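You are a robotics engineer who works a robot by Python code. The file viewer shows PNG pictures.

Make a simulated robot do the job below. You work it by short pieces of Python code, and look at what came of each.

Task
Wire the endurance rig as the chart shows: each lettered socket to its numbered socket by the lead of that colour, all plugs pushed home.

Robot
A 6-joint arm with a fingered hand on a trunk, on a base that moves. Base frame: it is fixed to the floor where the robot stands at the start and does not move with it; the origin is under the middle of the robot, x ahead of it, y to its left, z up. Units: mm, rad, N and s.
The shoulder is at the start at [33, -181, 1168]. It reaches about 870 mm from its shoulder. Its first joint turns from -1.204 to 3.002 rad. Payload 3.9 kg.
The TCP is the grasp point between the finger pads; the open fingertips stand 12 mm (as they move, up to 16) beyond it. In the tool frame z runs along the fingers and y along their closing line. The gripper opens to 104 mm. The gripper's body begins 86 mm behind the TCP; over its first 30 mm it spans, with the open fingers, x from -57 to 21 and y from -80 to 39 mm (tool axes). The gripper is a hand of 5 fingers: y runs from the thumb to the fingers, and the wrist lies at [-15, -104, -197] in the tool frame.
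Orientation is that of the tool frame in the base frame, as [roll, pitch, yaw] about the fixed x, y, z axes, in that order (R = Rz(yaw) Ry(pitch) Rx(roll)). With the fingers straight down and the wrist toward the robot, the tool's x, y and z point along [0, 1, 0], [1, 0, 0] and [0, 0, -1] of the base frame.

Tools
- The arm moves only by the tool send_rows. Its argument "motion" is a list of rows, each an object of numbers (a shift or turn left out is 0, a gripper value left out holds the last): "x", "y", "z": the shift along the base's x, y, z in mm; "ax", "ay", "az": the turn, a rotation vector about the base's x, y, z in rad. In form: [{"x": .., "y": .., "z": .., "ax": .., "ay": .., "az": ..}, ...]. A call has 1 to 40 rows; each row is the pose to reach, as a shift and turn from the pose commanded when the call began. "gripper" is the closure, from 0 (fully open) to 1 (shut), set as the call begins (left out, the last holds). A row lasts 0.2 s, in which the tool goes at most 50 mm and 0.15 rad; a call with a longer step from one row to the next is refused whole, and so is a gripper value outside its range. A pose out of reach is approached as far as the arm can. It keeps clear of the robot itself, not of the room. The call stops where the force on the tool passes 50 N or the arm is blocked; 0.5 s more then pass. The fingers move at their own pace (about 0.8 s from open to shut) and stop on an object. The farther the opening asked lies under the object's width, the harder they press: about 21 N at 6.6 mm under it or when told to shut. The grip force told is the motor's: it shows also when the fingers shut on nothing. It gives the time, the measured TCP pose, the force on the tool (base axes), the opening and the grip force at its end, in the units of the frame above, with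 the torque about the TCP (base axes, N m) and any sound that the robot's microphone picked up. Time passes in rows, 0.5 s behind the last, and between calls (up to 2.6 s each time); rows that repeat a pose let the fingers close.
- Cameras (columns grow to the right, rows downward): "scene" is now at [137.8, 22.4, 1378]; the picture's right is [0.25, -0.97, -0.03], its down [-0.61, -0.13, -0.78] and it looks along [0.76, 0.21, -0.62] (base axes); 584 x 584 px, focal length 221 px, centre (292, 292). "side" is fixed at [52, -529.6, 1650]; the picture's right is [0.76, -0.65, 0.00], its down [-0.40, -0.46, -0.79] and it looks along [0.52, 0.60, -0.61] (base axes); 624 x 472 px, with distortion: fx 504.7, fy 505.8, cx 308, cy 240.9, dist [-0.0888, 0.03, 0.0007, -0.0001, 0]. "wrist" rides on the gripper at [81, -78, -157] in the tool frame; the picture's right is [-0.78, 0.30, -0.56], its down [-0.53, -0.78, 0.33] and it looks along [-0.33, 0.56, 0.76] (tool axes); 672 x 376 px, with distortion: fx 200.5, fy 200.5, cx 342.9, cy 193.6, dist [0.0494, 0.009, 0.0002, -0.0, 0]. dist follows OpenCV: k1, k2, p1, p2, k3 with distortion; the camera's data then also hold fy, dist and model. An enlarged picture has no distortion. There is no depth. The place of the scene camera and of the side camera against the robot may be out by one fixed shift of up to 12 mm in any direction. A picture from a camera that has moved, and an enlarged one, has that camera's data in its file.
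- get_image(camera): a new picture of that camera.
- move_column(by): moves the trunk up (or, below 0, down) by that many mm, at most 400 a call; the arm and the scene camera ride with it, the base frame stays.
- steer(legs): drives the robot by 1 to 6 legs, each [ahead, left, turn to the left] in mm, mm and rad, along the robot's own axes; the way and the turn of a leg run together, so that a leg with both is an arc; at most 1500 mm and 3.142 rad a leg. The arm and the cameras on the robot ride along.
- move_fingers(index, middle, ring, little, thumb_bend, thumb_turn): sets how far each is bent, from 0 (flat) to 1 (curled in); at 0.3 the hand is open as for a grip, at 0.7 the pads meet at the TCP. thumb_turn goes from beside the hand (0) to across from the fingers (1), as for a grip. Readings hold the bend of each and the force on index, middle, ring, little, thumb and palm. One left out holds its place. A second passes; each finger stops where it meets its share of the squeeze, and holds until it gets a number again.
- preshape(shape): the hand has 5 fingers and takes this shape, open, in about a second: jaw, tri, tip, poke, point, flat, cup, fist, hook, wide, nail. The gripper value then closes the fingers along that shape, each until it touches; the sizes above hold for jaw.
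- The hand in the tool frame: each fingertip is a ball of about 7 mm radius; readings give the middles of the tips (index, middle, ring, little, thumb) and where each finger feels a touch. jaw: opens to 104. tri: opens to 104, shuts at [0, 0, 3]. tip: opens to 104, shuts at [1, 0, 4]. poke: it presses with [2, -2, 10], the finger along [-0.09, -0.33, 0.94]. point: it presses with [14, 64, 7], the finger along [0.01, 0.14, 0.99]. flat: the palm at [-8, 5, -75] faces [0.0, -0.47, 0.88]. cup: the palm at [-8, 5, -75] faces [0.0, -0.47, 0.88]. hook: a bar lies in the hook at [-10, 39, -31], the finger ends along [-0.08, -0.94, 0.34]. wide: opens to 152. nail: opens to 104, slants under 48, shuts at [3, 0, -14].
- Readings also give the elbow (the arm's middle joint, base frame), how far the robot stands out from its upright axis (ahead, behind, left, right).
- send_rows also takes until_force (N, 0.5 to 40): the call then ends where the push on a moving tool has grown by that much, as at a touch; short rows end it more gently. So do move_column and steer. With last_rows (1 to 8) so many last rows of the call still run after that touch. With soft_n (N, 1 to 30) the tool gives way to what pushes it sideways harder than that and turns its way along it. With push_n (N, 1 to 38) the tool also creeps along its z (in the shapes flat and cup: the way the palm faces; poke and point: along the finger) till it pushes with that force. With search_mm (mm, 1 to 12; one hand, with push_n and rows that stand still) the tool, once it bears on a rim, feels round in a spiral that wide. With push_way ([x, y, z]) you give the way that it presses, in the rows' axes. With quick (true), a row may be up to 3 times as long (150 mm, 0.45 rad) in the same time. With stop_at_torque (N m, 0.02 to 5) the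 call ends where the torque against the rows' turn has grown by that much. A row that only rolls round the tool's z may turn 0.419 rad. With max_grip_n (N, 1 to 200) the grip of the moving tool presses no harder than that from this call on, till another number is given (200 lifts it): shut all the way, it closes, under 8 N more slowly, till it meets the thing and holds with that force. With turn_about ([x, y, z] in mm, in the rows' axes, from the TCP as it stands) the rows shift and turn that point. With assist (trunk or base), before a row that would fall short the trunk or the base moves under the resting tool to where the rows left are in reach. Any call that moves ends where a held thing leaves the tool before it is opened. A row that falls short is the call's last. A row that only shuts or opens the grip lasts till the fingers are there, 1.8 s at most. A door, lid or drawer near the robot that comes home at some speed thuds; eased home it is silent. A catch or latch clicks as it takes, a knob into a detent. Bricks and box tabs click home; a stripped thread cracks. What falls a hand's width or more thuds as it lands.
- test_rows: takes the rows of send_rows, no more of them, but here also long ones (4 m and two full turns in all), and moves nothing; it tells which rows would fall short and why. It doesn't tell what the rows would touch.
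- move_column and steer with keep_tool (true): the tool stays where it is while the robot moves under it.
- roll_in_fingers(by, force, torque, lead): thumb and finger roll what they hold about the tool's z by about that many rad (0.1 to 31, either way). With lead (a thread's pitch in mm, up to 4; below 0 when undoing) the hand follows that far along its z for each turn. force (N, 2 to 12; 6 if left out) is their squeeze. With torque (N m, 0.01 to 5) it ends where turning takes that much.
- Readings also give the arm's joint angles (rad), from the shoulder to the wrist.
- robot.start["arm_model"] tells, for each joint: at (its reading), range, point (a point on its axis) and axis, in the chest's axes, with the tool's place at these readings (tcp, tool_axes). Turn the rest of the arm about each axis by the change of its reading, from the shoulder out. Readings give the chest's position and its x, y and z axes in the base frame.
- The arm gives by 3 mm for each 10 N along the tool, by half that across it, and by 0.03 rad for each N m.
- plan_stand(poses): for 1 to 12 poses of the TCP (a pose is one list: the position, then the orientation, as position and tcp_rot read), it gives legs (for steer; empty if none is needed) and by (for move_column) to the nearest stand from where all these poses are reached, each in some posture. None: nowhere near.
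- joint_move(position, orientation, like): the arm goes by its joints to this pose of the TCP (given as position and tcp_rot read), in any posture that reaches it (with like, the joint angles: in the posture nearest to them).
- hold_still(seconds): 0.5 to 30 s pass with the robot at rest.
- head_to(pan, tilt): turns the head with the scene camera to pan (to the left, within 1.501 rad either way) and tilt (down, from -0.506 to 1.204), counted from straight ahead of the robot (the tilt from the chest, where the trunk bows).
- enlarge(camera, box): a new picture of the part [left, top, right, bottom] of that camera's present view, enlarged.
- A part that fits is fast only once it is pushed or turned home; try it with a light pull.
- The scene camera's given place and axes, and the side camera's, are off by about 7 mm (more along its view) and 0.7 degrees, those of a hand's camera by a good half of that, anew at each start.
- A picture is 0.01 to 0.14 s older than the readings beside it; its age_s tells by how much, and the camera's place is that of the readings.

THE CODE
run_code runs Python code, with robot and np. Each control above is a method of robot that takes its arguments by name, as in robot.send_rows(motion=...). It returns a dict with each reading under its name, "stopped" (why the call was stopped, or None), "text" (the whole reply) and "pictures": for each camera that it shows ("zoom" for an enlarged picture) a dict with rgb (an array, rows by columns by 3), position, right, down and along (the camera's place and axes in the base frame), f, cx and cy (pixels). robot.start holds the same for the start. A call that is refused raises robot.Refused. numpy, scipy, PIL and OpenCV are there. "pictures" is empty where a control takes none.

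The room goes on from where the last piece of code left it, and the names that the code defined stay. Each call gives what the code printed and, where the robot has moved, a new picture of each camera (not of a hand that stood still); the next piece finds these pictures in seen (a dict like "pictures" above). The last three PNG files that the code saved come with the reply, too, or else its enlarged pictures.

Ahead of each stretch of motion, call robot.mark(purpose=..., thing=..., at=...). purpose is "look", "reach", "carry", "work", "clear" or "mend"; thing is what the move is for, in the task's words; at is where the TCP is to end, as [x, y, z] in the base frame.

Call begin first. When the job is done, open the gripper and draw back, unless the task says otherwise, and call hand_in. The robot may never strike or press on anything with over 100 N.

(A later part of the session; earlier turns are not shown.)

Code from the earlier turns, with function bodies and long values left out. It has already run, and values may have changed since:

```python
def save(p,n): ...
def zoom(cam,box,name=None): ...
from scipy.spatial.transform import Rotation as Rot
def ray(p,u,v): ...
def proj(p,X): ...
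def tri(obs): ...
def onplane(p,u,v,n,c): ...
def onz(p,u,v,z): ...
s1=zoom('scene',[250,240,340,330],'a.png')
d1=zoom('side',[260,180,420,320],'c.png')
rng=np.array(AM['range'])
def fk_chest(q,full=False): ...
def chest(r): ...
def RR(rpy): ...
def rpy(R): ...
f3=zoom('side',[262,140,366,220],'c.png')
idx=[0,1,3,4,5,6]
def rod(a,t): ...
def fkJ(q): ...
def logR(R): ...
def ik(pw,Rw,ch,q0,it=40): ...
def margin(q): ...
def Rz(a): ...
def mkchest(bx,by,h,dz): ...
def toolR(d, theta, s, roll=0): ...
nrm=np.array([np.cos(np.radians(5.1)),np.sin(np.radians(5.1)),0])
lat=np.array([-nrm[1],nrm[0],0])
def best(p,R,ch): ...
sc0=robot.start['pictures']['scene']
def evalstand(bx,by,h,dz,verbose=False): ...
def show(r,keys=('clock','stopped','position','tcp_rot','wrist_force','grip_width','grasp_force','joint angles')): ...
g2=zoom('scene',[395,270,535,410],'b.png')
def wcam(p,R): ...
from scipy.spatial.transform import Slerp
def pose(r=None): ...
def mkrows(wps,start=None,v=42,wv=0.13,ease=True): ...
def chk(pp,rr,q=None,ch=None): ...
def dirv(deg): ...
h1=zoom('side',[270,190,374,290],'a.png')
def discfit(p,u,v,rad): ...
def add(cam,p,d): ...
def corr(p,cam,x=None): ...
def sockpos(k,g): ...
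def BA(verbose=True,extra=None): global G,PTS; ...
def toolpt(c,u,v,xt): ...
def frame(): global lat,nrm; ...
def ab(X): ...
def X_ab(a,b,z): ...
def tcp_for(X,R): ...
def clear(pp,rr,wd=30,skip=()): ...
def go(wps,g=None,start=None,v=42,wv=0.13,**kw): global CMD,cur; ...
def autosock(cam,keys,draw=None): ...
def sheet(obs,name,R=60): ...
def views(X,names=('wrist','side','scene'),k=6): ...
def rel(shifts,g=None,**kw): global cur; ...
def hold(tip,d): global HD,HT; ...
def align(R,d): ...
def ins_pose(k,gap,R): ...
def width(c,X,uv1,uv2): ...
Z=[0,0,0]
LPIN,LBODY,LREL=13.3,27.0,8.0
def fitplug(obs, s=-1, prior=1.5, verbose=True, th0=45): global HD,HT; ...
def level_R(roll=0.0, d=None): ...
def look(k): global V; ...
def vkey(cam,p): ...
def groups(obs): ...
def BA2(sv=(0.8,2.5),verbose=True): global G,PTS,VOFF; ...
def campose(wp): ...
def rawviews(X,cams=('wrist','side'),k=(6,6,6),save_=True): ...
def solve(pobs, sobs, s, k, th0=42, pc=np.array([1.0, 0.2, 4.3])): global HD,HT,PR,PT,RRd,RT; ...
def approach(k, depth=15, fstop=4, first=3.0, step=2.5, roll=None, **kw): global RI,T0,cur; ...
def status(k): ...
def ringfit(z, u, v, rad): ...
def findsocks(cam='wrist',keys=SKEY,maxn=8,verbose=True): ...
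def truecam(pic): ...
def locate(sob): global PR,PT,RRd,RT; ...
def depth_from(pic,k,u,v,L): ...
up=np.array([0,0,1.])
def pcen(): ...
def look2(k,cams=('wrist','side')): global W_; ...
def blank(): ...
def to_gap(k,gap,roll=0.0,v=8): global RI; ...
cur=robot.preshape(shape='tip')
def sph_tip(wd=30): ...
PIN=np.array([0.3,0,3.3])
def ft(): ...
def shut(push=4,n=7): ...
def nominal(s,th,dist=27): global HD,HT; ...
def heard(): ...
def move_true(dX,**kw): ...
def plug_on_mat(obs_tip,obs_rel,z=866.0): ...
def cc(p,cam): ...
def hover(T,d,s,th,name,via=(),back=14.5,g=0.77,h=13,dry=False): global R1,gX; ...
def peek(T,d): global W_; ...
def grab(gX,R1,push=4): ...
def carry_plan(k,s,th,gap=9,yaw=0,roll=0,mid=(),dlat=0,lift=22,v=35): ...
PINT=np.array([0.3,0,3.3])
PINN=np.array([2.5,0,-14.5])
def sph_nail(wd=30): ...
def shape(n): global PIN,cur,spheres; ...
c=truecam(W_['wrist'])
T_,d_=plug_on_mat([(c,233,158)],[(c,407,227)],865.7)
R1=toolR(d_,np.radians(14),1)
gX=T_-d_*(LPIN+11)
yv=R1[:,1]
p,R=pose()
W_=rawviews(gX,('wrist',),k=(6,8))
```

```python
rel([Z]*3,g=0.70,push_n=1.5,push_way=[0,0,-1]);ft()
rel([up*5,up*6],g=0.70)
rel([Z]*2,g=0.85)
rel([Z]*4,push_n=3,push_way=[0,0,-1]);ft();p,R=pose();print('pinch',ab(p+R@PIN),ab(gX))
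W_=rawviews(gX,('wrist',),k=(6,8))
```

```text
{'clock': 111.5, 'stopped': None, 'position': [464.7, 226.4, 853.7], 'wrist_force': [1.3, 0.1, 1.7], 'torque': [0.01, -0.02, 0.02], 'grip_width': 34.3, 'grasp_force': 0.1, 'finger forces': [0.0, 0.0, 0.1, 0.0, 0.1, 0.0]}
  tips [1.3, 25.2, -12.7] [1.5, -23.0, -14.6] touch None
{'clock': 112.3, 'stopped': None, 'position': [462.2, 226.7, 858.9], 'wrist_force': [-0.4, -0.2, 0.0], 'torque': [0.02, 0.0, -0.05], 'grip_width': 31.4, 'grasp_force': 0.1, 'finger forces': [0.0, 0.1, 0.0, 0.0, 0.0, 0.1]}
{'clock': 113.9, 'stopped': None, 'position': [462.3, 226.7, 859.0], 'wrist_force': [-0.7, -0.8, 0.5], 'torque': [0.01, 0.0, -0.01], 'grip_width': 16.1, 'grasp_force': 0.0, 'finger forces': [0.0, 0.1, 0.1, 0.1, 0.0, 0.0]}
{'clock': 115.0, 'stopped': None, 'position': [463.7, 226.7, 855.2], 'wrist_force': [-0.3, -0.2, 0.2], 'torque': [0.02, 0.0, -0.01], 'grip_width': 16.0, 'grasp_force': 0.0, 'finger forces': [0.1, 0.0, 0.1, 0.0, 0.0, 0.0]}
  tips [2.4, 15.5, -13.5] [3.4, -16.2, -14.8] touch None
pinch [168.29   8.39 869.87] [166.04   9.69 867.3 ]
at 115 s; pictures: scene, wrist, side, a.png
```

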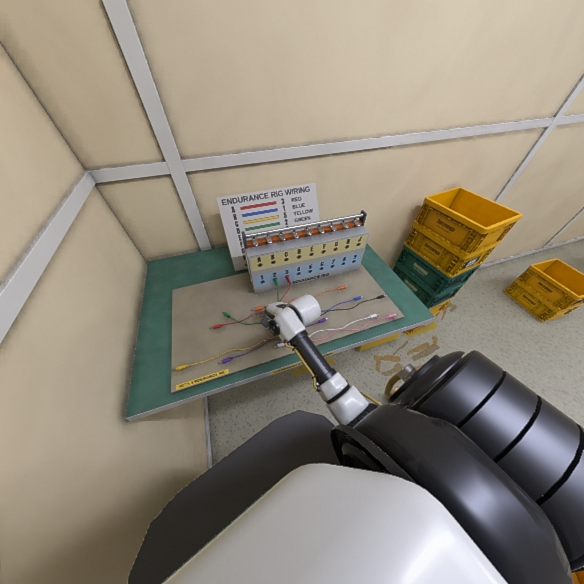

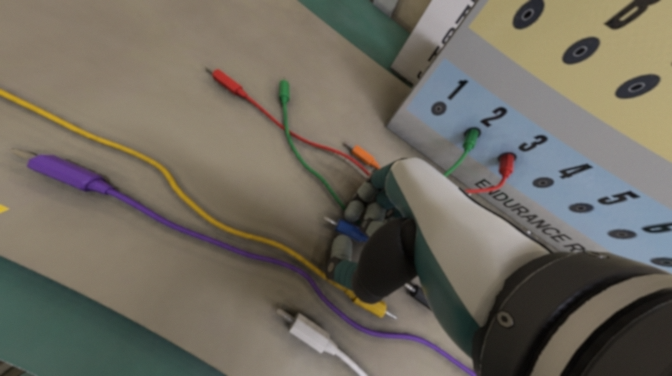

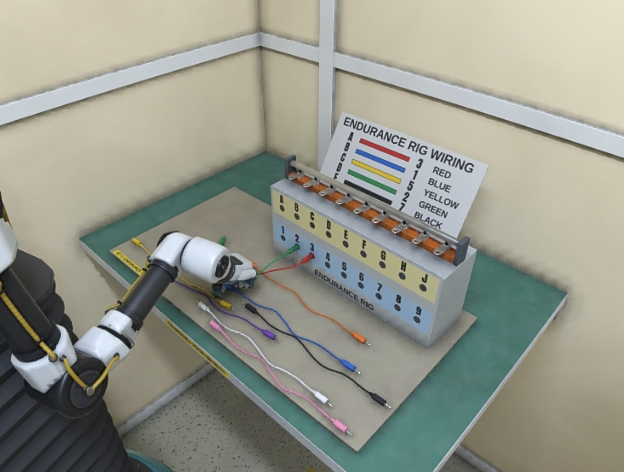

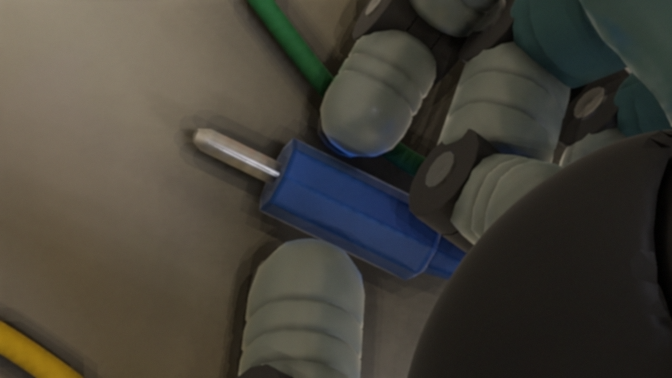

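```python
rel([Z]*5,push_n=4,push_way=[0,0,-1]);ft();p,R=pose();print('pinch',ab(p+R@PIN),ab(gX),cur.get('mean force'))
W_=rawviews(gX,('wrist','side'),k=(6,8))
```

```text
{'clock': 116.2, 'stopped': None, 'position': [463.7, 226.9, 853.3], 'wrist_force': [0.9, 1.4, 3.4], 'torque': [-0.01, -0.02, 0.01], 'grip_width': 16.6, 'grasp_force': 0.1, 'finger forces': [0.0, 0.0, 0.1, 0.0, 0.0, 0.1]}
  tips [2.4, 15.5, -13.5] [3.4, -16.2, -14.8] touch None
pinch [168.35   8.61 867.97] [166.04   9.69 867.3 ] [0.8, 1.01, 2.8]
at 116 s; pictures: scene, wrist, side, a.png, b.png
```

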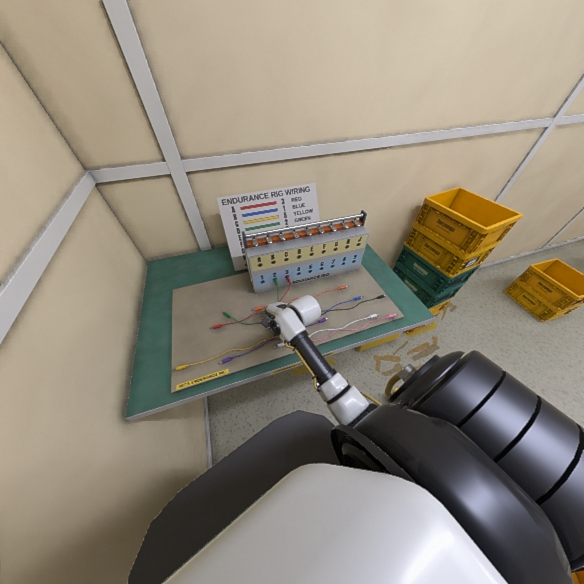

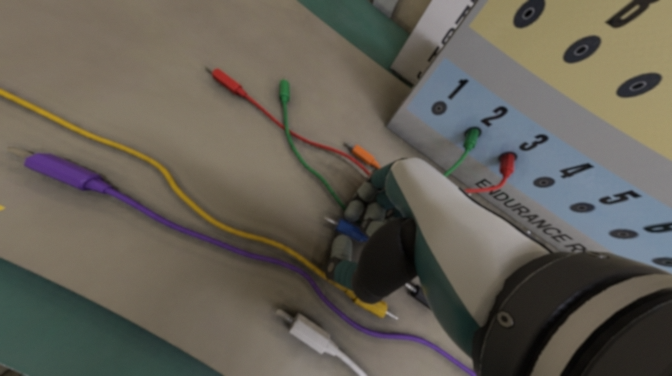

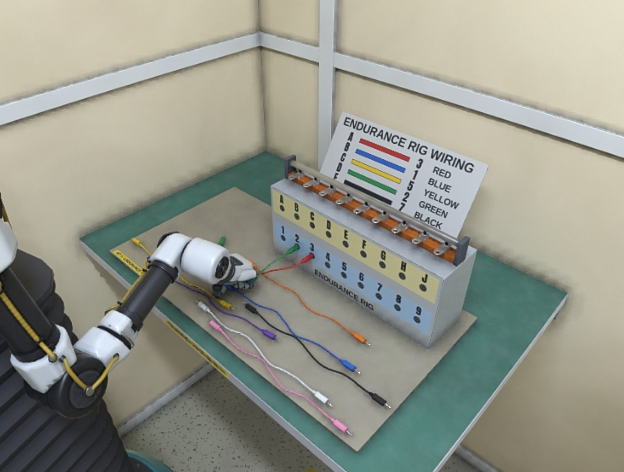

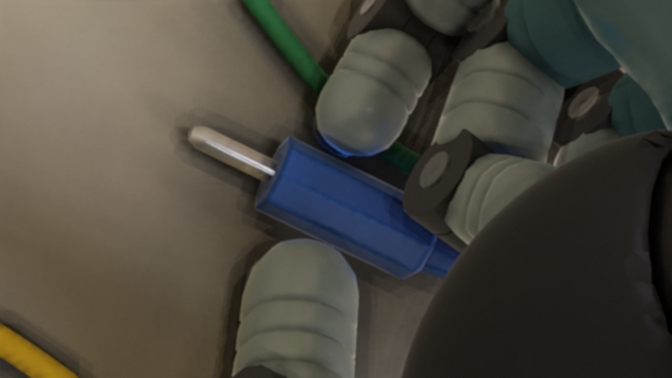

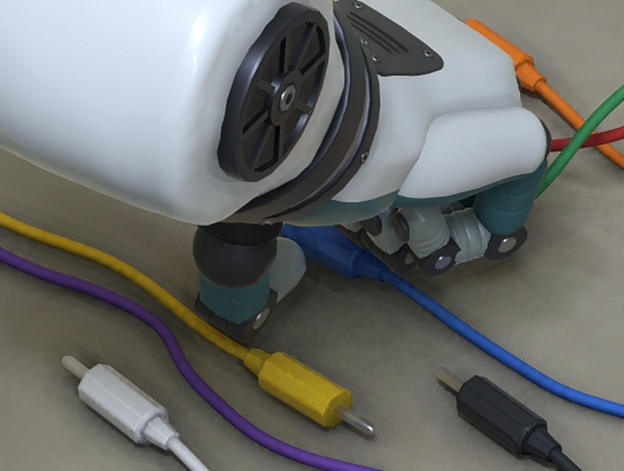

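```python
rel([up*4.5,up*4.5-yv*4,up*1.5-yv*4],g=0.875)
rel([Z]*4,push_n=4,push_way=[0,0,-1]);ft();p,R=pose();print('pinch',ab(p+R@PIN),cur.get('mean force'))
W_=rawviews(gX,('wrist',),k=(6,8))
```

```text
{'clock': 117.4, 'stopped': None, 'position': [460.4, 225.4, 853.1], 'wrist_force': [-1.0, -0.1, 0.3], 'torque': [0.0, -0.02, 0.0], 'grip_width': 13.0, 'grasp_force': 0.1, 'finger forces': [0.1, 0.0, 0.1, 0.0, 0.0, 0.0]}
{'clock': 118.6, 'stopped': None, 'position': [460.4, 225.6, 852.1], 'wrist_force': [-0.6, -0.2, 5.2], 'torque': [-0.02, 0.02, -0.03], 'grip_width': 13.0, 'grasp_force': 0.1, 'finger forces': [0.1, 0.0, 0.0, 0.0, 2.6, 0.1]}
  tips [3.8, 13.6, -14.3] [3.2, -14.1, -14.5] touch [None, None, None, None, [-1.4, -14.6, -7.6]]
pinch [171.8    7.58 866.77] [-0.65, -0.16, 2.91]
at 119 s; pictures: scene, wrist, side, a.png
```

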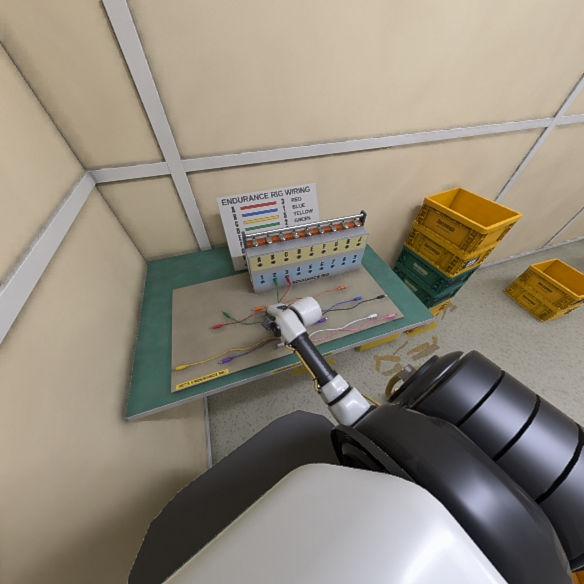

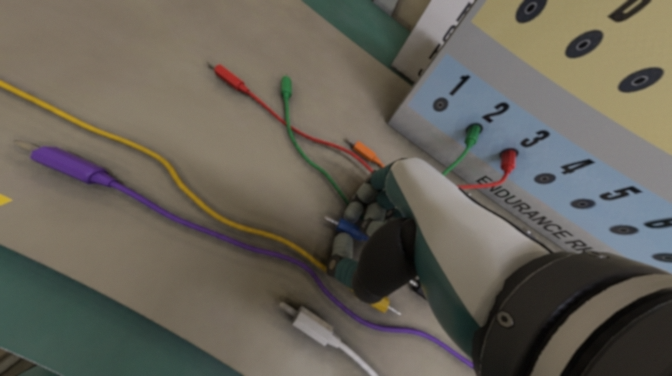

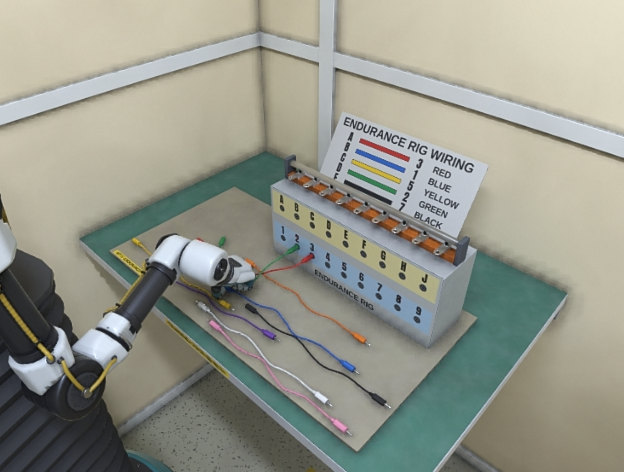

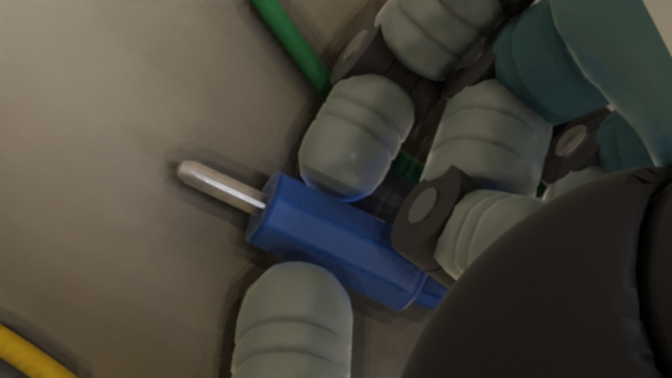

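```python
rel([Z]*5,g=1.0,push_n=2,push_way=[0,0,-1],max_grip_n=11);ft()
robot.mark(purpose='carry',thing='blue lead plug to socket 1',at=(sockpos('1',G)-nrm*15-up*14).tolist())
rel([up*5,up*13,up*22]);ft()
p,R=pose();W_=rawviews(p+R@PIN,('wrist','side'),k=(6,8))
```

```text
{'clock': 120.1, 'stopped': None, 'position': [460.5, 225.3, 852.1], 'wrist_force': [1.5, -0.2, 2.4], 'torque': [-0.02, -0.06, 0.04], 'grip_width': 8.0, 'grasp_force': 11.2, 'finger forces': [8.2, 0.1, 0.1, 0.1, 8.2, 0.0]}
  tips [4.1, 9.8, -13.5] [2.9, -10.9, -16.0] touch [[2.3, 5.6, -12.9], None, None, None, [3.5, -6.3, -14.2]]
{'clock': 121.0, 'stopped': None, 'position': [460.7, 225.0, 872.8], 'wrist_force': [-0.3, 0.1, 0.5], 'torque': [0.01, -0.02, -0.05], 'grip_width': 7.4, 'grasp_force': 11.1, 'finger forces': [8.9, 0.0, 0.0, 0.1, 8.9, 0.0]}
  tips [4.1, 9.8, -13.5] [2.9, -10.9, -16.0] touch [[3.0, 5.9, -12.9], None, None, None, [3.4, -6.0, -14.2]]
at 121 s; pictures: scene, wrist, side, a.png, b.png
```

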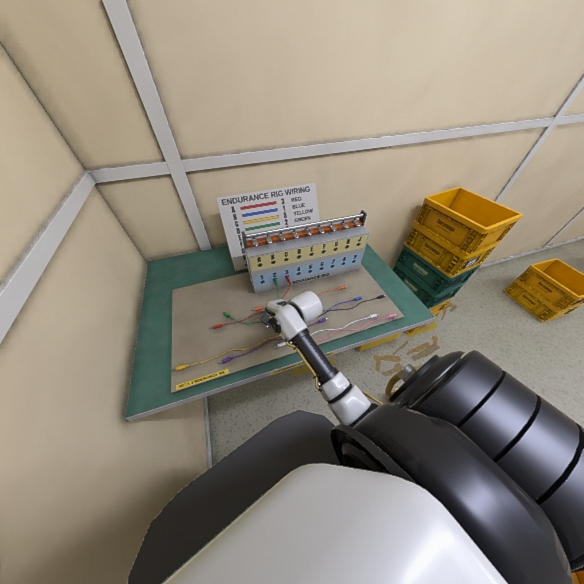

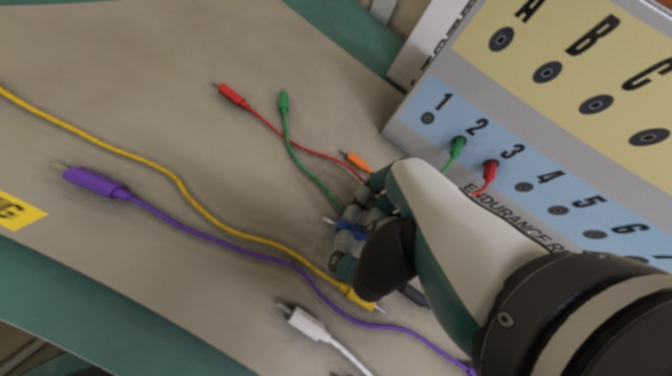

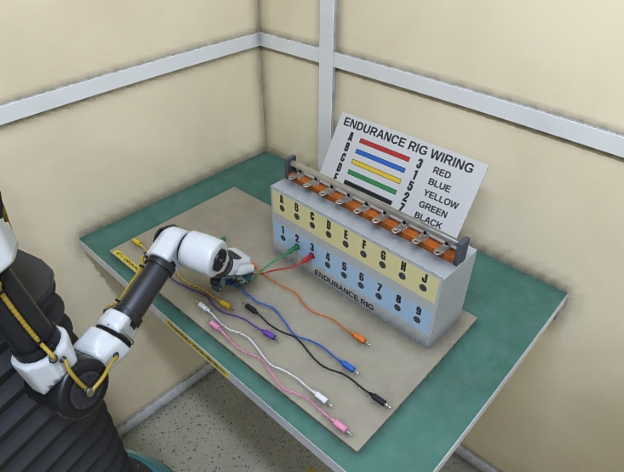

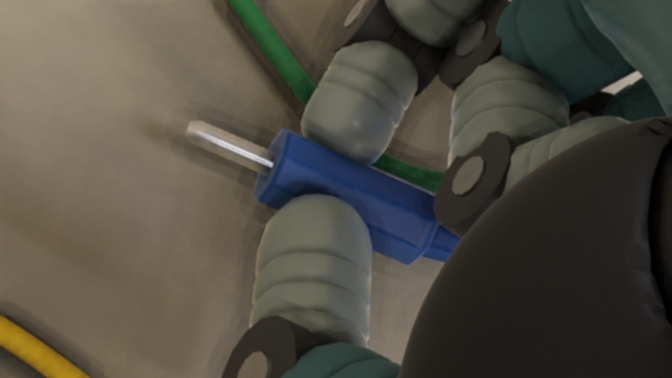

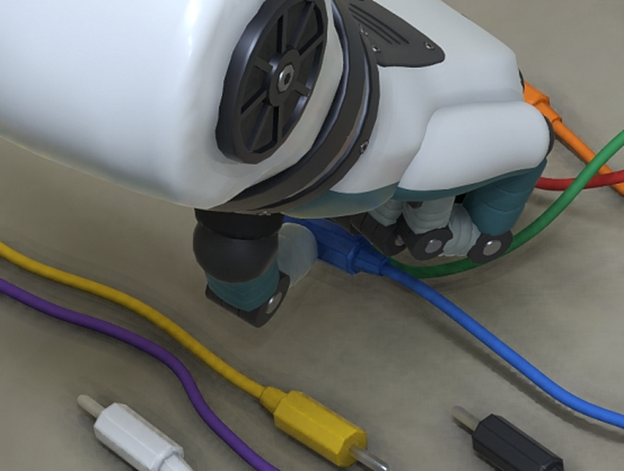

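```python
def nominal(s,th,dist=27):
    global HT,HD
    HD=np.array([s*np.cos(np.radians(th)),0,np.sin(np.radians(th))]);HT=pcen()+HD*dist
def carry_plan(k,s,th,dist=27,gap=9,yaw=0,roll=0,mid=(),dlat=0,lift=0,v=35):
    nominal(s,th,dist)
    R3=Rz(np.radians(yaw))@level_R(np.radians(roll));p3=ins_pose(k,gap,R3)+lat*dlat;p,R=pose()
    SL=Slerp([0,1],Rot.from_matrix([R,R3]))
    wps=([(p+up*lift,SL(0.02).as_matrix())] if lift else [])+[(np.array(X)-SL(f).as_matrix()@PIN,SL(f).as_matrix()) for X,f in mid]+[(p3-nrm*16+up*3,SL(0.94).as_matrix()),(p3,R3)]
    rows,pp,rr=mkrows(wps,v=v,wv=0.12);print(chk(pp,rr),clear(pp,rr,10),'home',clear([ins_pose(k,-13.3,level_R(np.radians(roll)))],[level_R(np.radians(roll))],10))
    return wps
wps=carry_plan('1',1,14,24,mid=[(X_ab(135,12,930),0.35)])
go(wps,v=35,wv=0.12);ft();print(cur['finger forces'])
look2('1',('wrist','side','scene'))
```

```text
{'n': 16, 'margin': 0.25, 'err': 0.3, 'dq': 0.17, 'q': [0.7, -0.12, 0.0, 0.82, -0.77, -1.57, 2.05]} {'rig': (26.5, 'tip', 15), 'rail': (13.0, 'cam', 15), 'mat': (26.3, 'ttip', 0), 'plug2': (6.5, 'idip', 15)} home {'rig': (4.2, 'tip', 0), 'rail': (11.7, 'cam', 0), 'mat': (52.2, 'itip', 0), 'plug2': (6.5, 'idip', 0)}
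{'clock': 122.8, 'stopped': None, 'position': [490.9, 232.4, 914.0], 'tcp_rot': [-3.137, -0.245, 1.298], 'wrist_force': [0.1, 0.2, -0.2], 'grip_width': 7.4, 'grasp_force': 10.8, 'joint angles': [0.098, -0.075, 0.0, 1.857, -0.288, -1.302, 0.698]}
  err [-108.8     4.03    8.98] [ 0.23  0.14 69.6 ]
  tips [4.1, 9.8, -13.5] [2.9, -10.9, -16.0] touch [[3.0, 6.1, -13.0], None, None, None, [2.8, -6.7, -14.4]]
[8.7, 0.0, 0.0, 0.1, 8.7, 0.0]
wrist tip,front,rear,relief,socket [[206.0, 128.0], [288.0, 167.0], [448.0, 245.0], [499.0, 269.0], [371.0, -435.0]]
side tip,front,rear,relief,socket [[295.0, 196.0], [309.0, 222.0], [340.0, 278.0], [351.0, 296.0], [719.0, 71.0]]
scene tip,front,rear,relief,socket [[246.0, 297.0], [277.0, 298.0], [341.0, 301.0], [362.0, 302.0], [261.0, 76.0]]
at 123 s; pictures: scene, wrist, side, a.png, b.png, c.png
```

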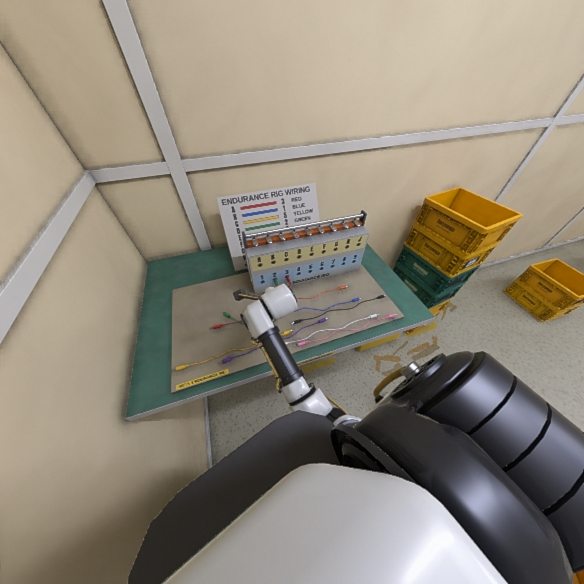

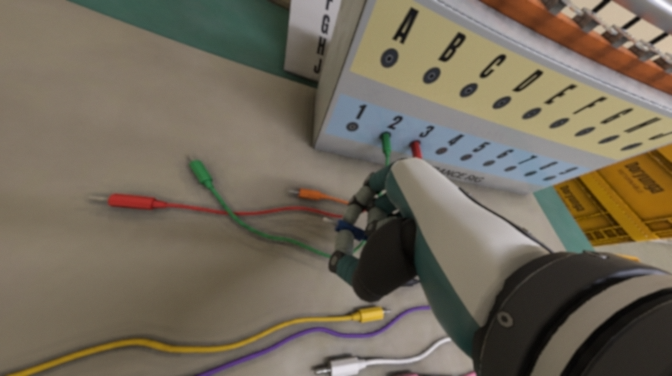

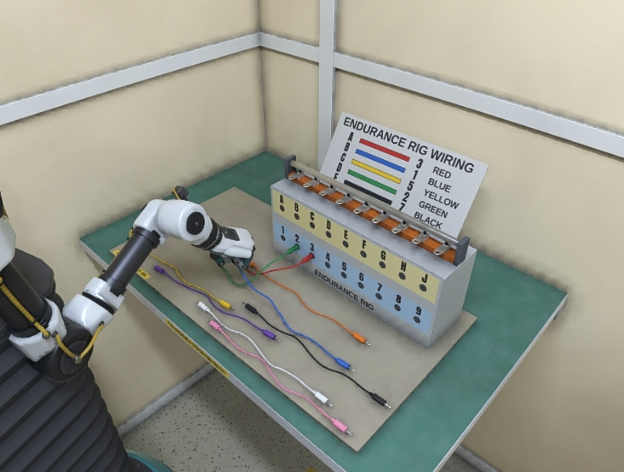

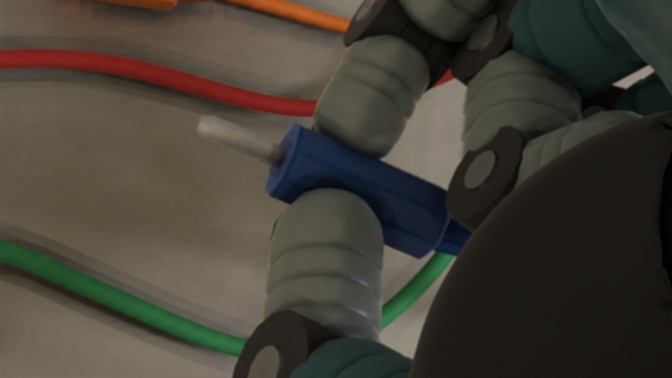

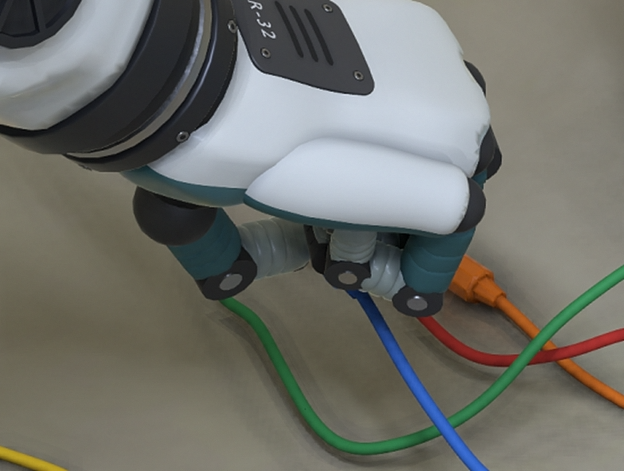

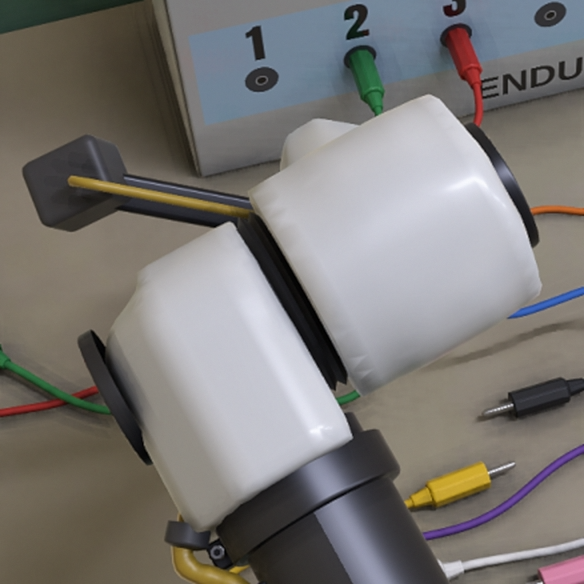

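```python
print(cur['text'])
wps=carry_plan('1',1,14,24)
rows,pp,rr=mkrows(wps,v=35,wv=0.12);print(robot.test_rows(motion=rows)['text']);blank()
```

```text
clock: 122.8
position: [490.9, 232.4, 914.0]
tcp_rot: [-3.137, -0.245, 1.298]
wrist_force: [0.1, 0.2, -0.2]
torque: [0.0, -0.01, 0.02]
grip_width: 7.4
grasp_force: 10.8
shape: nail
bend: [0.75, 1.0, 1.0, 1.0, 0.5, 1.0]
finger forces: [8.7, 0.0, 0.0, 0.1, 8.7, 0.0]
fingertips: [[4.1, 9.8, -13.5], [-8.4, -1.3, -58.5], [-24.9, -4.1, -66.4], [-37.0, -5.0, -69.9], [2.9, -10.9, -16.0]]
touch: [[3.0, 6.1, -13.0], -, -, -, [2.8, -6.7, -14.4]]
joint angles: [0.098, -0.075, 0.0, 1.857, -0.288, -1.302, 0.698]
elbow: [86.8, 156.2, 1005.1]
out of reach, approached as far as the arm can: row 6 (row 6: the arm would meet the robot's body; short by 7.0 mm and 0.087 rad)
joints allow a turn about the tool's z of: [0.349, -2.618]
trunk travel left (down, up): [-434.0, 23.0]
robot x, y, heading: [-43.2, 275.2, 0.384]
stands out: [523.0, 302.0, 284.0, 315.0]
chest position: [-66.3, 261.2, 1331.1]
chest axes: [[0.9284, 0.3716, -0.0023], [-0.3716, 0.9284, 0.0021], [0.0029, -0.0011, 1.0]]
head pan, tilt: [-0.599, 0.85]
{'n': 12, 'margin': 0.23, 'err': 0.3, 'dq': 0.17, 'q': [0.7, -0.12, 0.0, 0.82, -0.77, -1.57, 2.05]} {'rig': (26.3, 'tip', 11), 'rail': (12.9, 'cam', 11), 'mat': (52.2, 'itip', 11), 'plug2': (6.4, 'idip', 11)} home {'rig': (4.0, 'tip', 0), 'rail': (11.6, 'cam', 0), 'mat': (52.2, 'itip', 0), 'plug2': (6.4, 'idip', 0)}
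would fall short: row 1, 2, 3, 4, 5, 6, 7, 8, 9, 10, 11, 12 (row 1: the arm would meet the robot's body; short by 1.0 mm and 0.052 rad; another posture of the arm reaches the last pose; with assist the robot looks for a place from which the rows are in reach)
fingertips at the last pose, as now bent (base frame): [[603.0, 219.0, 920.0], [580.0, 229.0, 961.0], [561.0, 230.0, 963.0], [549.0, 230.0, 964.0], [600.0, 240.0, 921.0]]
at 123 s; pictures: scene, wrist, side, z.png
```

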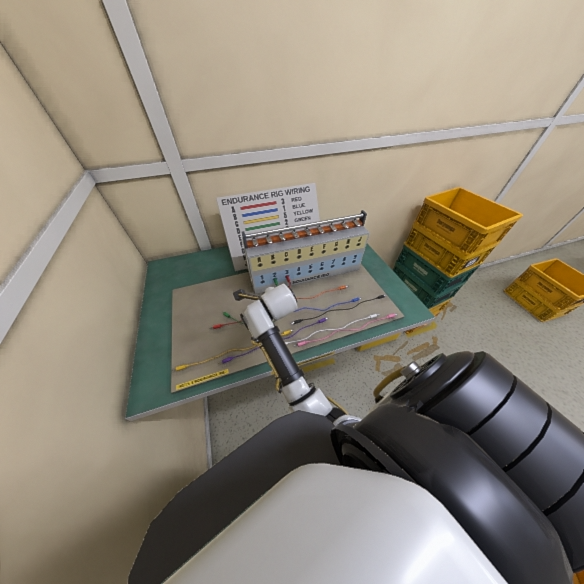

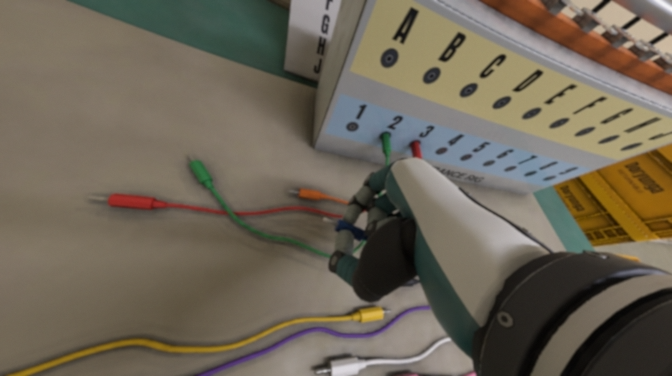

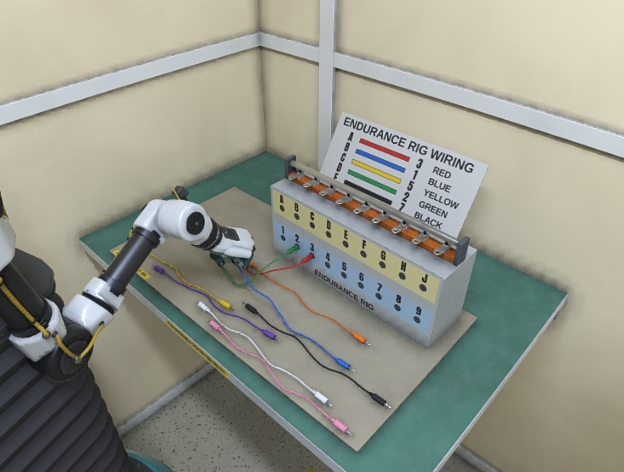

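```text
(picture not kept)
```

```python
def row_to(p2,R2,start=None):
    p,R=start or pose();a=Rot.from_matrix(R2@R.T).as_rotvec();d=p2-p
    return dict(x=float(d[0]),y=float(d[1]),z=float(d[2]),ax=float(a[0]),ay=float(a[1]),az=float(a[2]))
ch=chest(cur);qn=np.array(cur['joint angles'])
def wpose(q): 
    p,R=fk_chest(q);return ch[0]+ch[1]@p,ch[1]@R
for q1 in (-0.2,0.0,0.2,0.4,0.6,0.8):
    out=[]
    for q2 in (0.1,0.03,-0.04,-0.11,-0.18,-0.25,-0.32):
        qa=qn.copy();qa[0]=q1;qa[1]=0.35;qa[3]=1.9-q1;qb=qa.copy();qb[1]=q2
        qm=qn.copy();qm[1]=0.35
        t=robot.test_rows(motion=[row_to(*wpose(q)) for q in (qm,qa,qb)])['text']
        out.append(1 if t.startswith('every') else 0)
    print(q1,out)
blank()
```

```text
-0.2 [1, 1, 0, 0, 0, 0, 0]
0.0 [1, 1, 0, 0, 0, 0, 0]
0.2 [1, 1, 1, 1, 0, 0, 0]
0.4 [1, 1, 1, 1, 1, 0, 0]
0.6 [1, 1, 1, 1, 1, 0, 0]
0.8 [1, 1, 1, 1, 1, 1, 0]
at 123 s; pictures: scene, wrist, side, z.png
```

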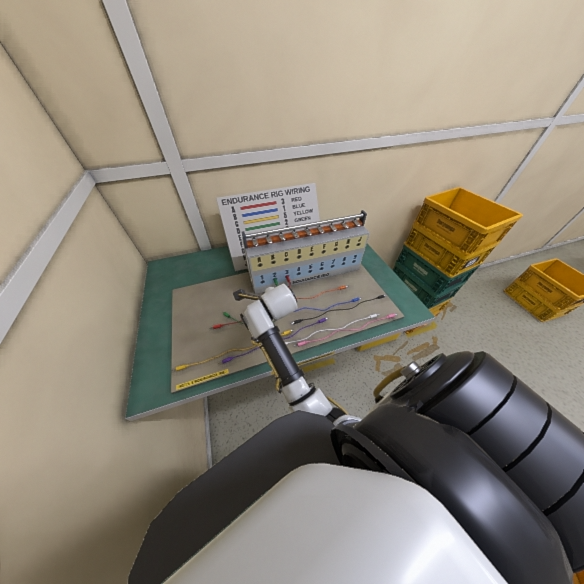

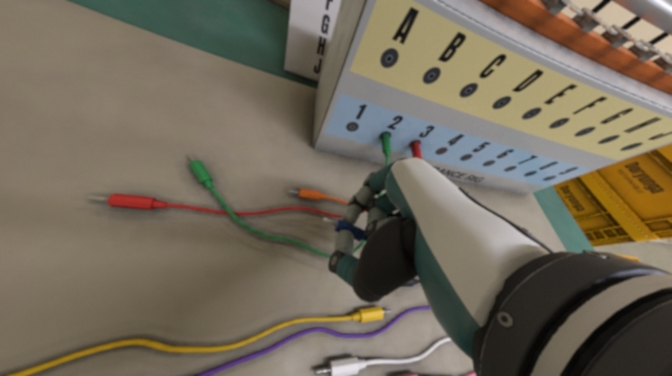

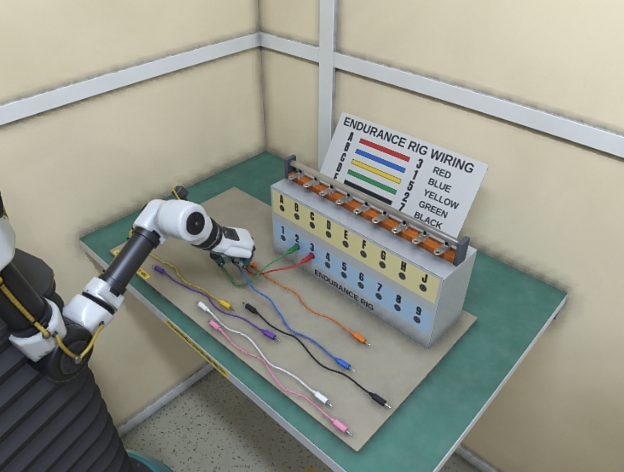

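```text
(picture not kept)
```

```python
def margin(q): return min(np.minimum(q-rng[:,0],rng[:,1]-q)[idx].min(),q[1]-np.interp(q[0],[0,0.2,0.4,0.8],[0.0,-0.11,-0.19,-0.26]))
cN,CN=chest(cur);bN=np.array(cur['robot x, y, heading'])
def chest_at(bx,by,h):
    Rr=Rz(h-bN[2]);return np.array([bx,by,0])+Rr@(cN-[bN[0],bN[1],0]),Rr@CN
def P_(X,deg,th,s,pin): 
    R=toolR(dirv(deg),np.radians(th),s);return np.array(X)-R@pin,R
tests={'1L':P_(sockpos('1',G)-nrm*20,5,14,1,PINN),'1mid':P_(X_ab(90,10,925),30,14,1,PINN),'AL':P_(sockpos('A',G)-nrm*12,5,14,1,PINN),'Amid':P_(X_ab(90,40,1000),35,14,1,PINN),
'CL':P_(sockpos('C',G)-nrm*12,5,14,1,PINN),'GL':P_(sockpos('G',G)-nrm*12,5,14,1,PINN),'JL':P_(sockpos('J',G)-nrm*12,5,14,1,PINN),
'redL':P_(X_ab(100,185,867),105,14,1,PINN),'grnL':P_(X_ab(55,150,867),70,14,1,PINN),'yelL':P_(X_ab(170,100,867),120,14,1,PINN),'pnkL':P_(X_ab(250,-80,867),100,14,1,PINN),
'yelR':P_(X_ab(205,-30,867),-82,46,-1,PINT),'purR':P_(X_ab(200,-165,867),-78,46,-1,PINT),'orR':P_(X_ab(76,-305,867),-84,46,-1,PINT),'blkR':P_(X_ab(165,-425,867),-83,46,-1,PINT),'pnkR':P_(X_ab(255,-410,867),-84,46,-1,PINT),
'4R':P_(sockpos('4',G)-nrm*12,5,44,-1,PINT),'7R':P_(sockpos('7',G)-nrm*12,5,44,-1,PINT),'9R':P_(sockpos('9',G)-nrm*12,5,44,-1,PINT),'BR':P_(sockpos('B',G)-nrm*12,5,44,-1,PINT),'FR':P_(sockpos('F',G)-nrm*12,5,44,-1,PINT)}
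seeds=[np.array([.3,.3,0,1.5,.3,-1.1,0]),np.array([.5,.1,0,1.2,-.7,-1.3,1.8]),np.array([.3,.6,0,1.4,1.2,-1.1,-1.7])]
print('        ',' '.join(f'{k:>5}' for k in tests))
for st in [(-43,275,0.384),(-43,275,0.6),(-70,310,0.5),(-70,310,0.62),(-100,300,0.6),(-60,315,0.75),(-100,280,0.75)]:
    c_=chest_at(*st);print(st,'\n        ',' '.join(f'{best(*v,c_)[1]:5.2f}' for v in tests.values()))
```

```text
1L  1mid    AL  Amid    CL    GL    JL  redL  grnL  yelL  pnkL  yelR  purR   orR  blkR  pnkR    4R    7R    9R    BR    FR
(-43, 275, 0.384) 
          0.14 -0.00  0.15 -0.06  0.30  0.42  0.59 -0.08 -0.06 -0.00  0.44 -0.31  0.06  0.50  0.77  0.48  0.82  0.76 -1.00  0.68  1.01
(-43, 275, 0.6) 
          0.32  0.19  0.14  0.17  0.14  0.31  0.53  0.08  0.09  0.20  0.37 -0.13  0.30  0.69  0.27 -1.00  0.91  0.45 -1.00  0.65 -1.00
(-70, 310, 0.5) 
          0.32  0.22  0.27  0.19  0.29  0.48  0.71  0.12  0.12  0.24  0.50 -0.09  0.33  0.65  0.69  0.15  1.00  0.34 -1.00  0.85  0.88
(-70, 310, 0.62) 
          0.36  0.33  0.18  0.25  0.20  0.43  0.66  0.22  0.21  0.39  0.21  0.02  0.48  0.77  0.31 -1.00  0.86  0.47 -1.00  0.76  0.33
(-100, 300, 0.6) 
          0.44  0.35  0.29  0.31  0.31  0.52  0.54  0.25  0.25  0.37  0.43  0.03  0.44  0.71  0.60 -1.00  1.02 -1.00 -1.00  0.91  0.73
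(-60, 315, 0.75) 
          0.24  0.30  0.05  0.13  0.09 -1.00 -1.00  0.30  0.30  0.57 -1.00  0.15  0.50  0.62 -1.00 -1.00  0.32  0.26 -1.00 -1.00 -1.00
(-100, 280, 0.75) 
          0.37  0.36  0.18  0.21  0.20  0.46  0.69  0.35  0.34  0.51 -1.00  0.13  0.57  0.85  0.10 -1.00  0.51  0.41 -1.00  0.51 -1.00
at 123 s; pictures: none, as the robot has not moved
```

```python
f0=cc(robot.get_image(camera='scene')['pictures']['scene'],'scene')
print([onz(f0,u,v,0) for u,v in ((208,405),(211,462))],[onz(cc(sc0,'scene'),u,v,0) for u,v in ((205,420),(139,578))])
x=zoom('side',[0,330,220,472],'a.png')
for st in [(-100,280,0.62),(-110,275,0.62),(-100,280,0.68)]:
    c_=chest_at(*st);print(st,'\n        ',' '.join(f'{best(*v,c_)[1]:5.2f}' for v in tests.values()))
```

```text
[array([532.87, 691.49,   0.  ]), array([233.22, 668.17,   0.  ])] [array([534.38, 690.65,   0.  ]), array([-34.95, 630.5 ,   0.  ])]
(-100, 280, 0.62) 
          0.43  0.34  0.29  0.31  0.29  0.48  0.68  0.24  0.24  0.34  0.47  0.00  0.40  0.70  0.56 -1.00  1.04 -1.00 -1.00  0.89  0.64
(-110, 275, 0.62) 
          0.43  0.35  0.33  0.33  0.33  0.52  0.55  0.26  0.25  0.36  0.53  0.03  0.39  0.71  0.63  0.06  1.04 -1.00 -1.00  0.94  0.78
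(-100, 280, 0.68) 
          0.43  0.39  0.24  0.26  0.25  0.46  0.68  0.29  0.29  0.40  0.31  0.06  0.47  0.76  0.36 -1.00  0.94  0.40 -1.00  0.85  0.22
at 123 s; pictures: a.png
```

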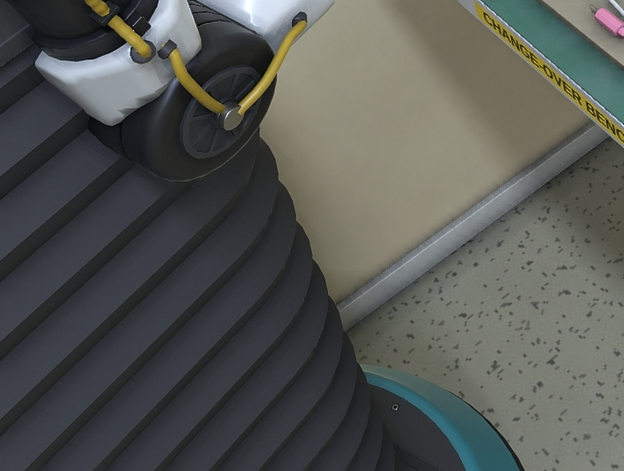

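```python
def leg_to(bx,by,h):
    b=np.array(cur['robot x, y, heading']);d=Rz(-b[2])[:2,:2]@(np.array([bx,by])-b[:2]);t=h-b[2]
    s_,c_=(np.sin(t)/t,(1-np.cos(t))/t) if abs(t)>1e-4 else (1,0)
    a,l=np.linalg.solve([[s_,-c_],[c_,s_]],d);return [float(a),float(l),float(t)]
cur=robot.steer(legs=[leg_to(-100,280,0.68)],keep_tool=True);show(cur,('clock','stopped','position','tcp_rot','robot x, y, heading','joint angles','finger forces'))
def reach_ok(wps,**kw):
    rows,pp,rr=mkrows(wps,**kw);t=robot.test_rows(motion=rows)['text'].split('\n')[0];print(t[:200]);return t.startswith('every')
wps=carry_plan('1',1,14,24)
if reach_ok(wps,v=35,wv=0.12):
    go(wps,v=35,wv=0.12);ft();print(cur['finger forces'])
    look2('1',('wrist','side','scene'))
```

```text
{'clock': 126.0, 'stopped': None, 'position': [494.0, 234.1, 914.8], 'tcp_rot': [-3.139, -0.245, 1.298], 'robot x, y, heading': [-96.1, 279.9, 0.681], 'joint angles': [-0.079, 0.473, 0.0, 1.908, -0.003, -1.304, 1.197], 'finger forces': [8.4, 0.0, 0.0, 0.0, 8.4, 0.0]}
{'n': 12, 'margin': 0.34, 'err': 0.0, 'dq': 0.17, 'q': [0.64, 0.23, 0.0, 0.89, -0.49, -1.63, 2.09]} {'rig': (26.2, 'tip', 11), 'rail': (12.7, 'cam', 11), 'mat': (52.3, 'itip', 11), 'plug2': (6.4, 'idip', 11)} home {'rig': (3.9, 'tip', 0), 'rail': (11.5, 'cam', 0), 'mat': (52.3, 'itip', 0), 'plug2': (6.4, 'idip', 0)}
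every row is in reach
{'clock': 129.0, 'stopped': None, 'position': [600.9, 228.9, 904.5], 'tcp_rot': [3.135, -0.245, 0.087], 'wrist_force': [0.2, -0.6, 0.3], 'grip_width': 7.4, 'grasp_force': 10.8, 'joint angles': [0.625, 0.23, 0.0, 0.925, -0.501, -1.653, 2.082]}
  err [ 0.87  0.71 -0.59] [-0.36 -0.07  0.06]
  tips [4.1, 9.8, -13.5] [2.9, -10.9, -16.0] touch [[3.0, 6.0, -11.9], None, None, None, [3.5, -6.3, -13.2]]
[8.7, 0.0, 0.0, 0.0, 8.4, 0.1]
wrist tip,front,rear,relief,socket [[207.0, 132.0], [288.0, 171.0], [448.0, 248.0], [499.0, 272.0], [159.0, 102.0]]
side tip,front,rear,relief,socket [[371.0, 211.0], [338.0, 230.0], [271.0, 271.0], [248.0, 284.0], [392.0, 198.0]]
scene tip,front,rear,relief,socket [[294.0, 268.0], [296.0, 287.0], [301.0, 327.0], [302.0, 340.0], [294.0, 256.0]]
at 129 s; pictures: scene, wrist, side, a.png, b.png, c.png
```

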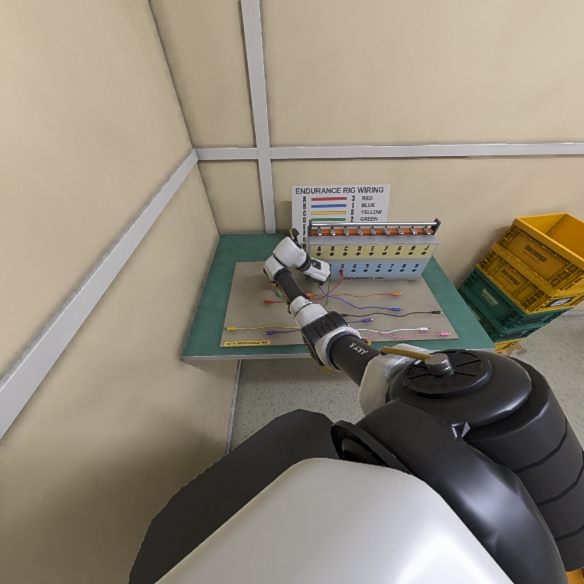

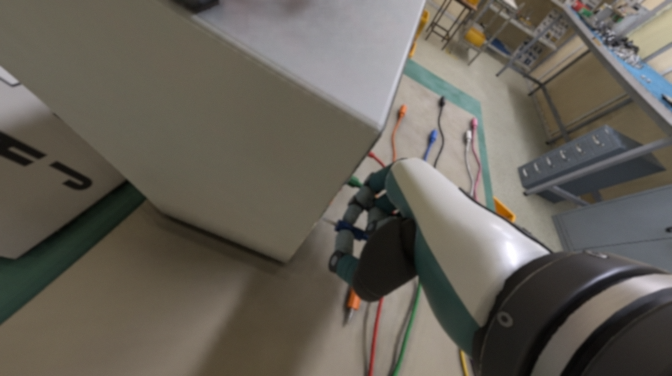

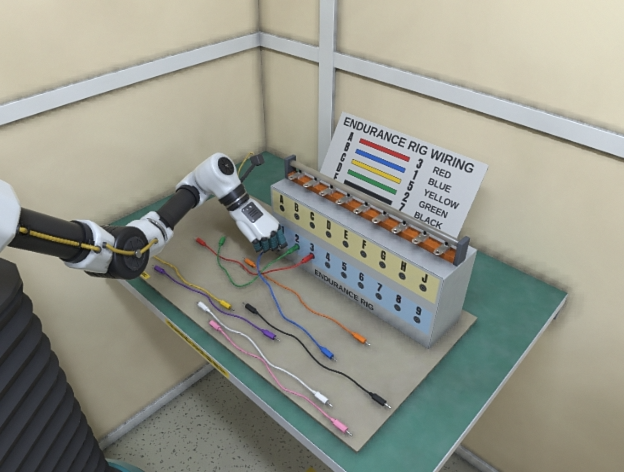

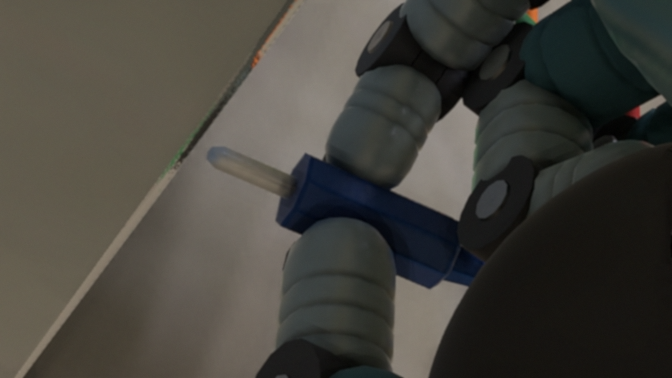

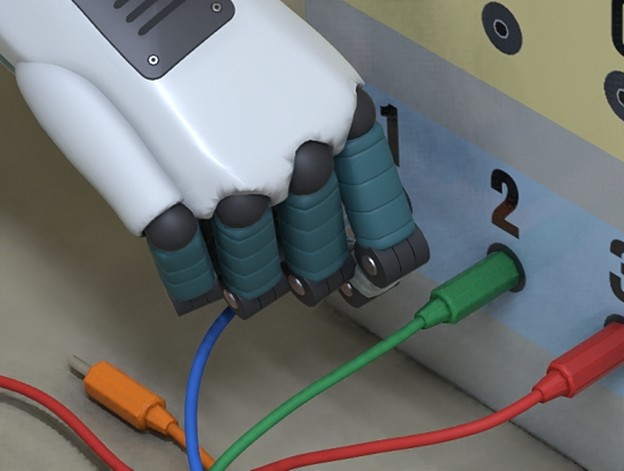

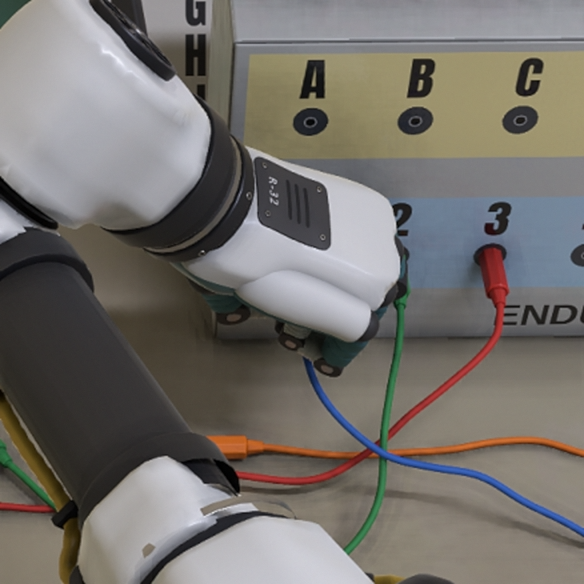

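```python
TL,e=tri([(cc(s1,'scene'),23,166),(cc(d1,'side'),78,20),(cc(f3,'side'),58,272),(cc(g2,'scene'),147,335)]);print(ab(TL),e)
BL,e=tri([(cc(s1,'scene'),73,474),(cc(d1,'side'),90,237),(cc(h1,'side'),86,287),(cc(g2,'scene'),69,490)]);print(ab(BL),e)
y1=zoom('wrist',[325,95,437,200],'a.png');y2=zoom('wrist',[240,215,390,330],'b.png')
pc_,Rc_=campose(y1);print(pc_,cur['position'],np.degrees(logR(Rc_@pose()[1].T)))
print(proj(corr(y1,'wrist'),[TL,sockpos('2',G)-nrm*27,sockpos('2',G)-nrm*35.8,sockpos('3',G)-nrm*35.8]),proj(corr(y2,'wrist'),[BL,PTS['orangeL']]))
y3=zoom('side',[255,225,315,270],'c.png')
```

```text
[  -2.67   36.8  1048.23] [1.1, 1.1, 1.6, 1.6]
[ -3.66  37.19 860.29] [1.0, 2.0, 2.9, 3.8]
[599.98 230.   904.64] [600.9, 228.9, 904.5] [ 0.03 -0.01  0.02]
[[314.33 112.23]
 [248.82 317.32]
 [276.09 331.49]
 [313.16 217.67]] [[226.03 157.97]
 [442.24 361.39]]
at 129 s; pictures: a.png, b.png, c.png
```

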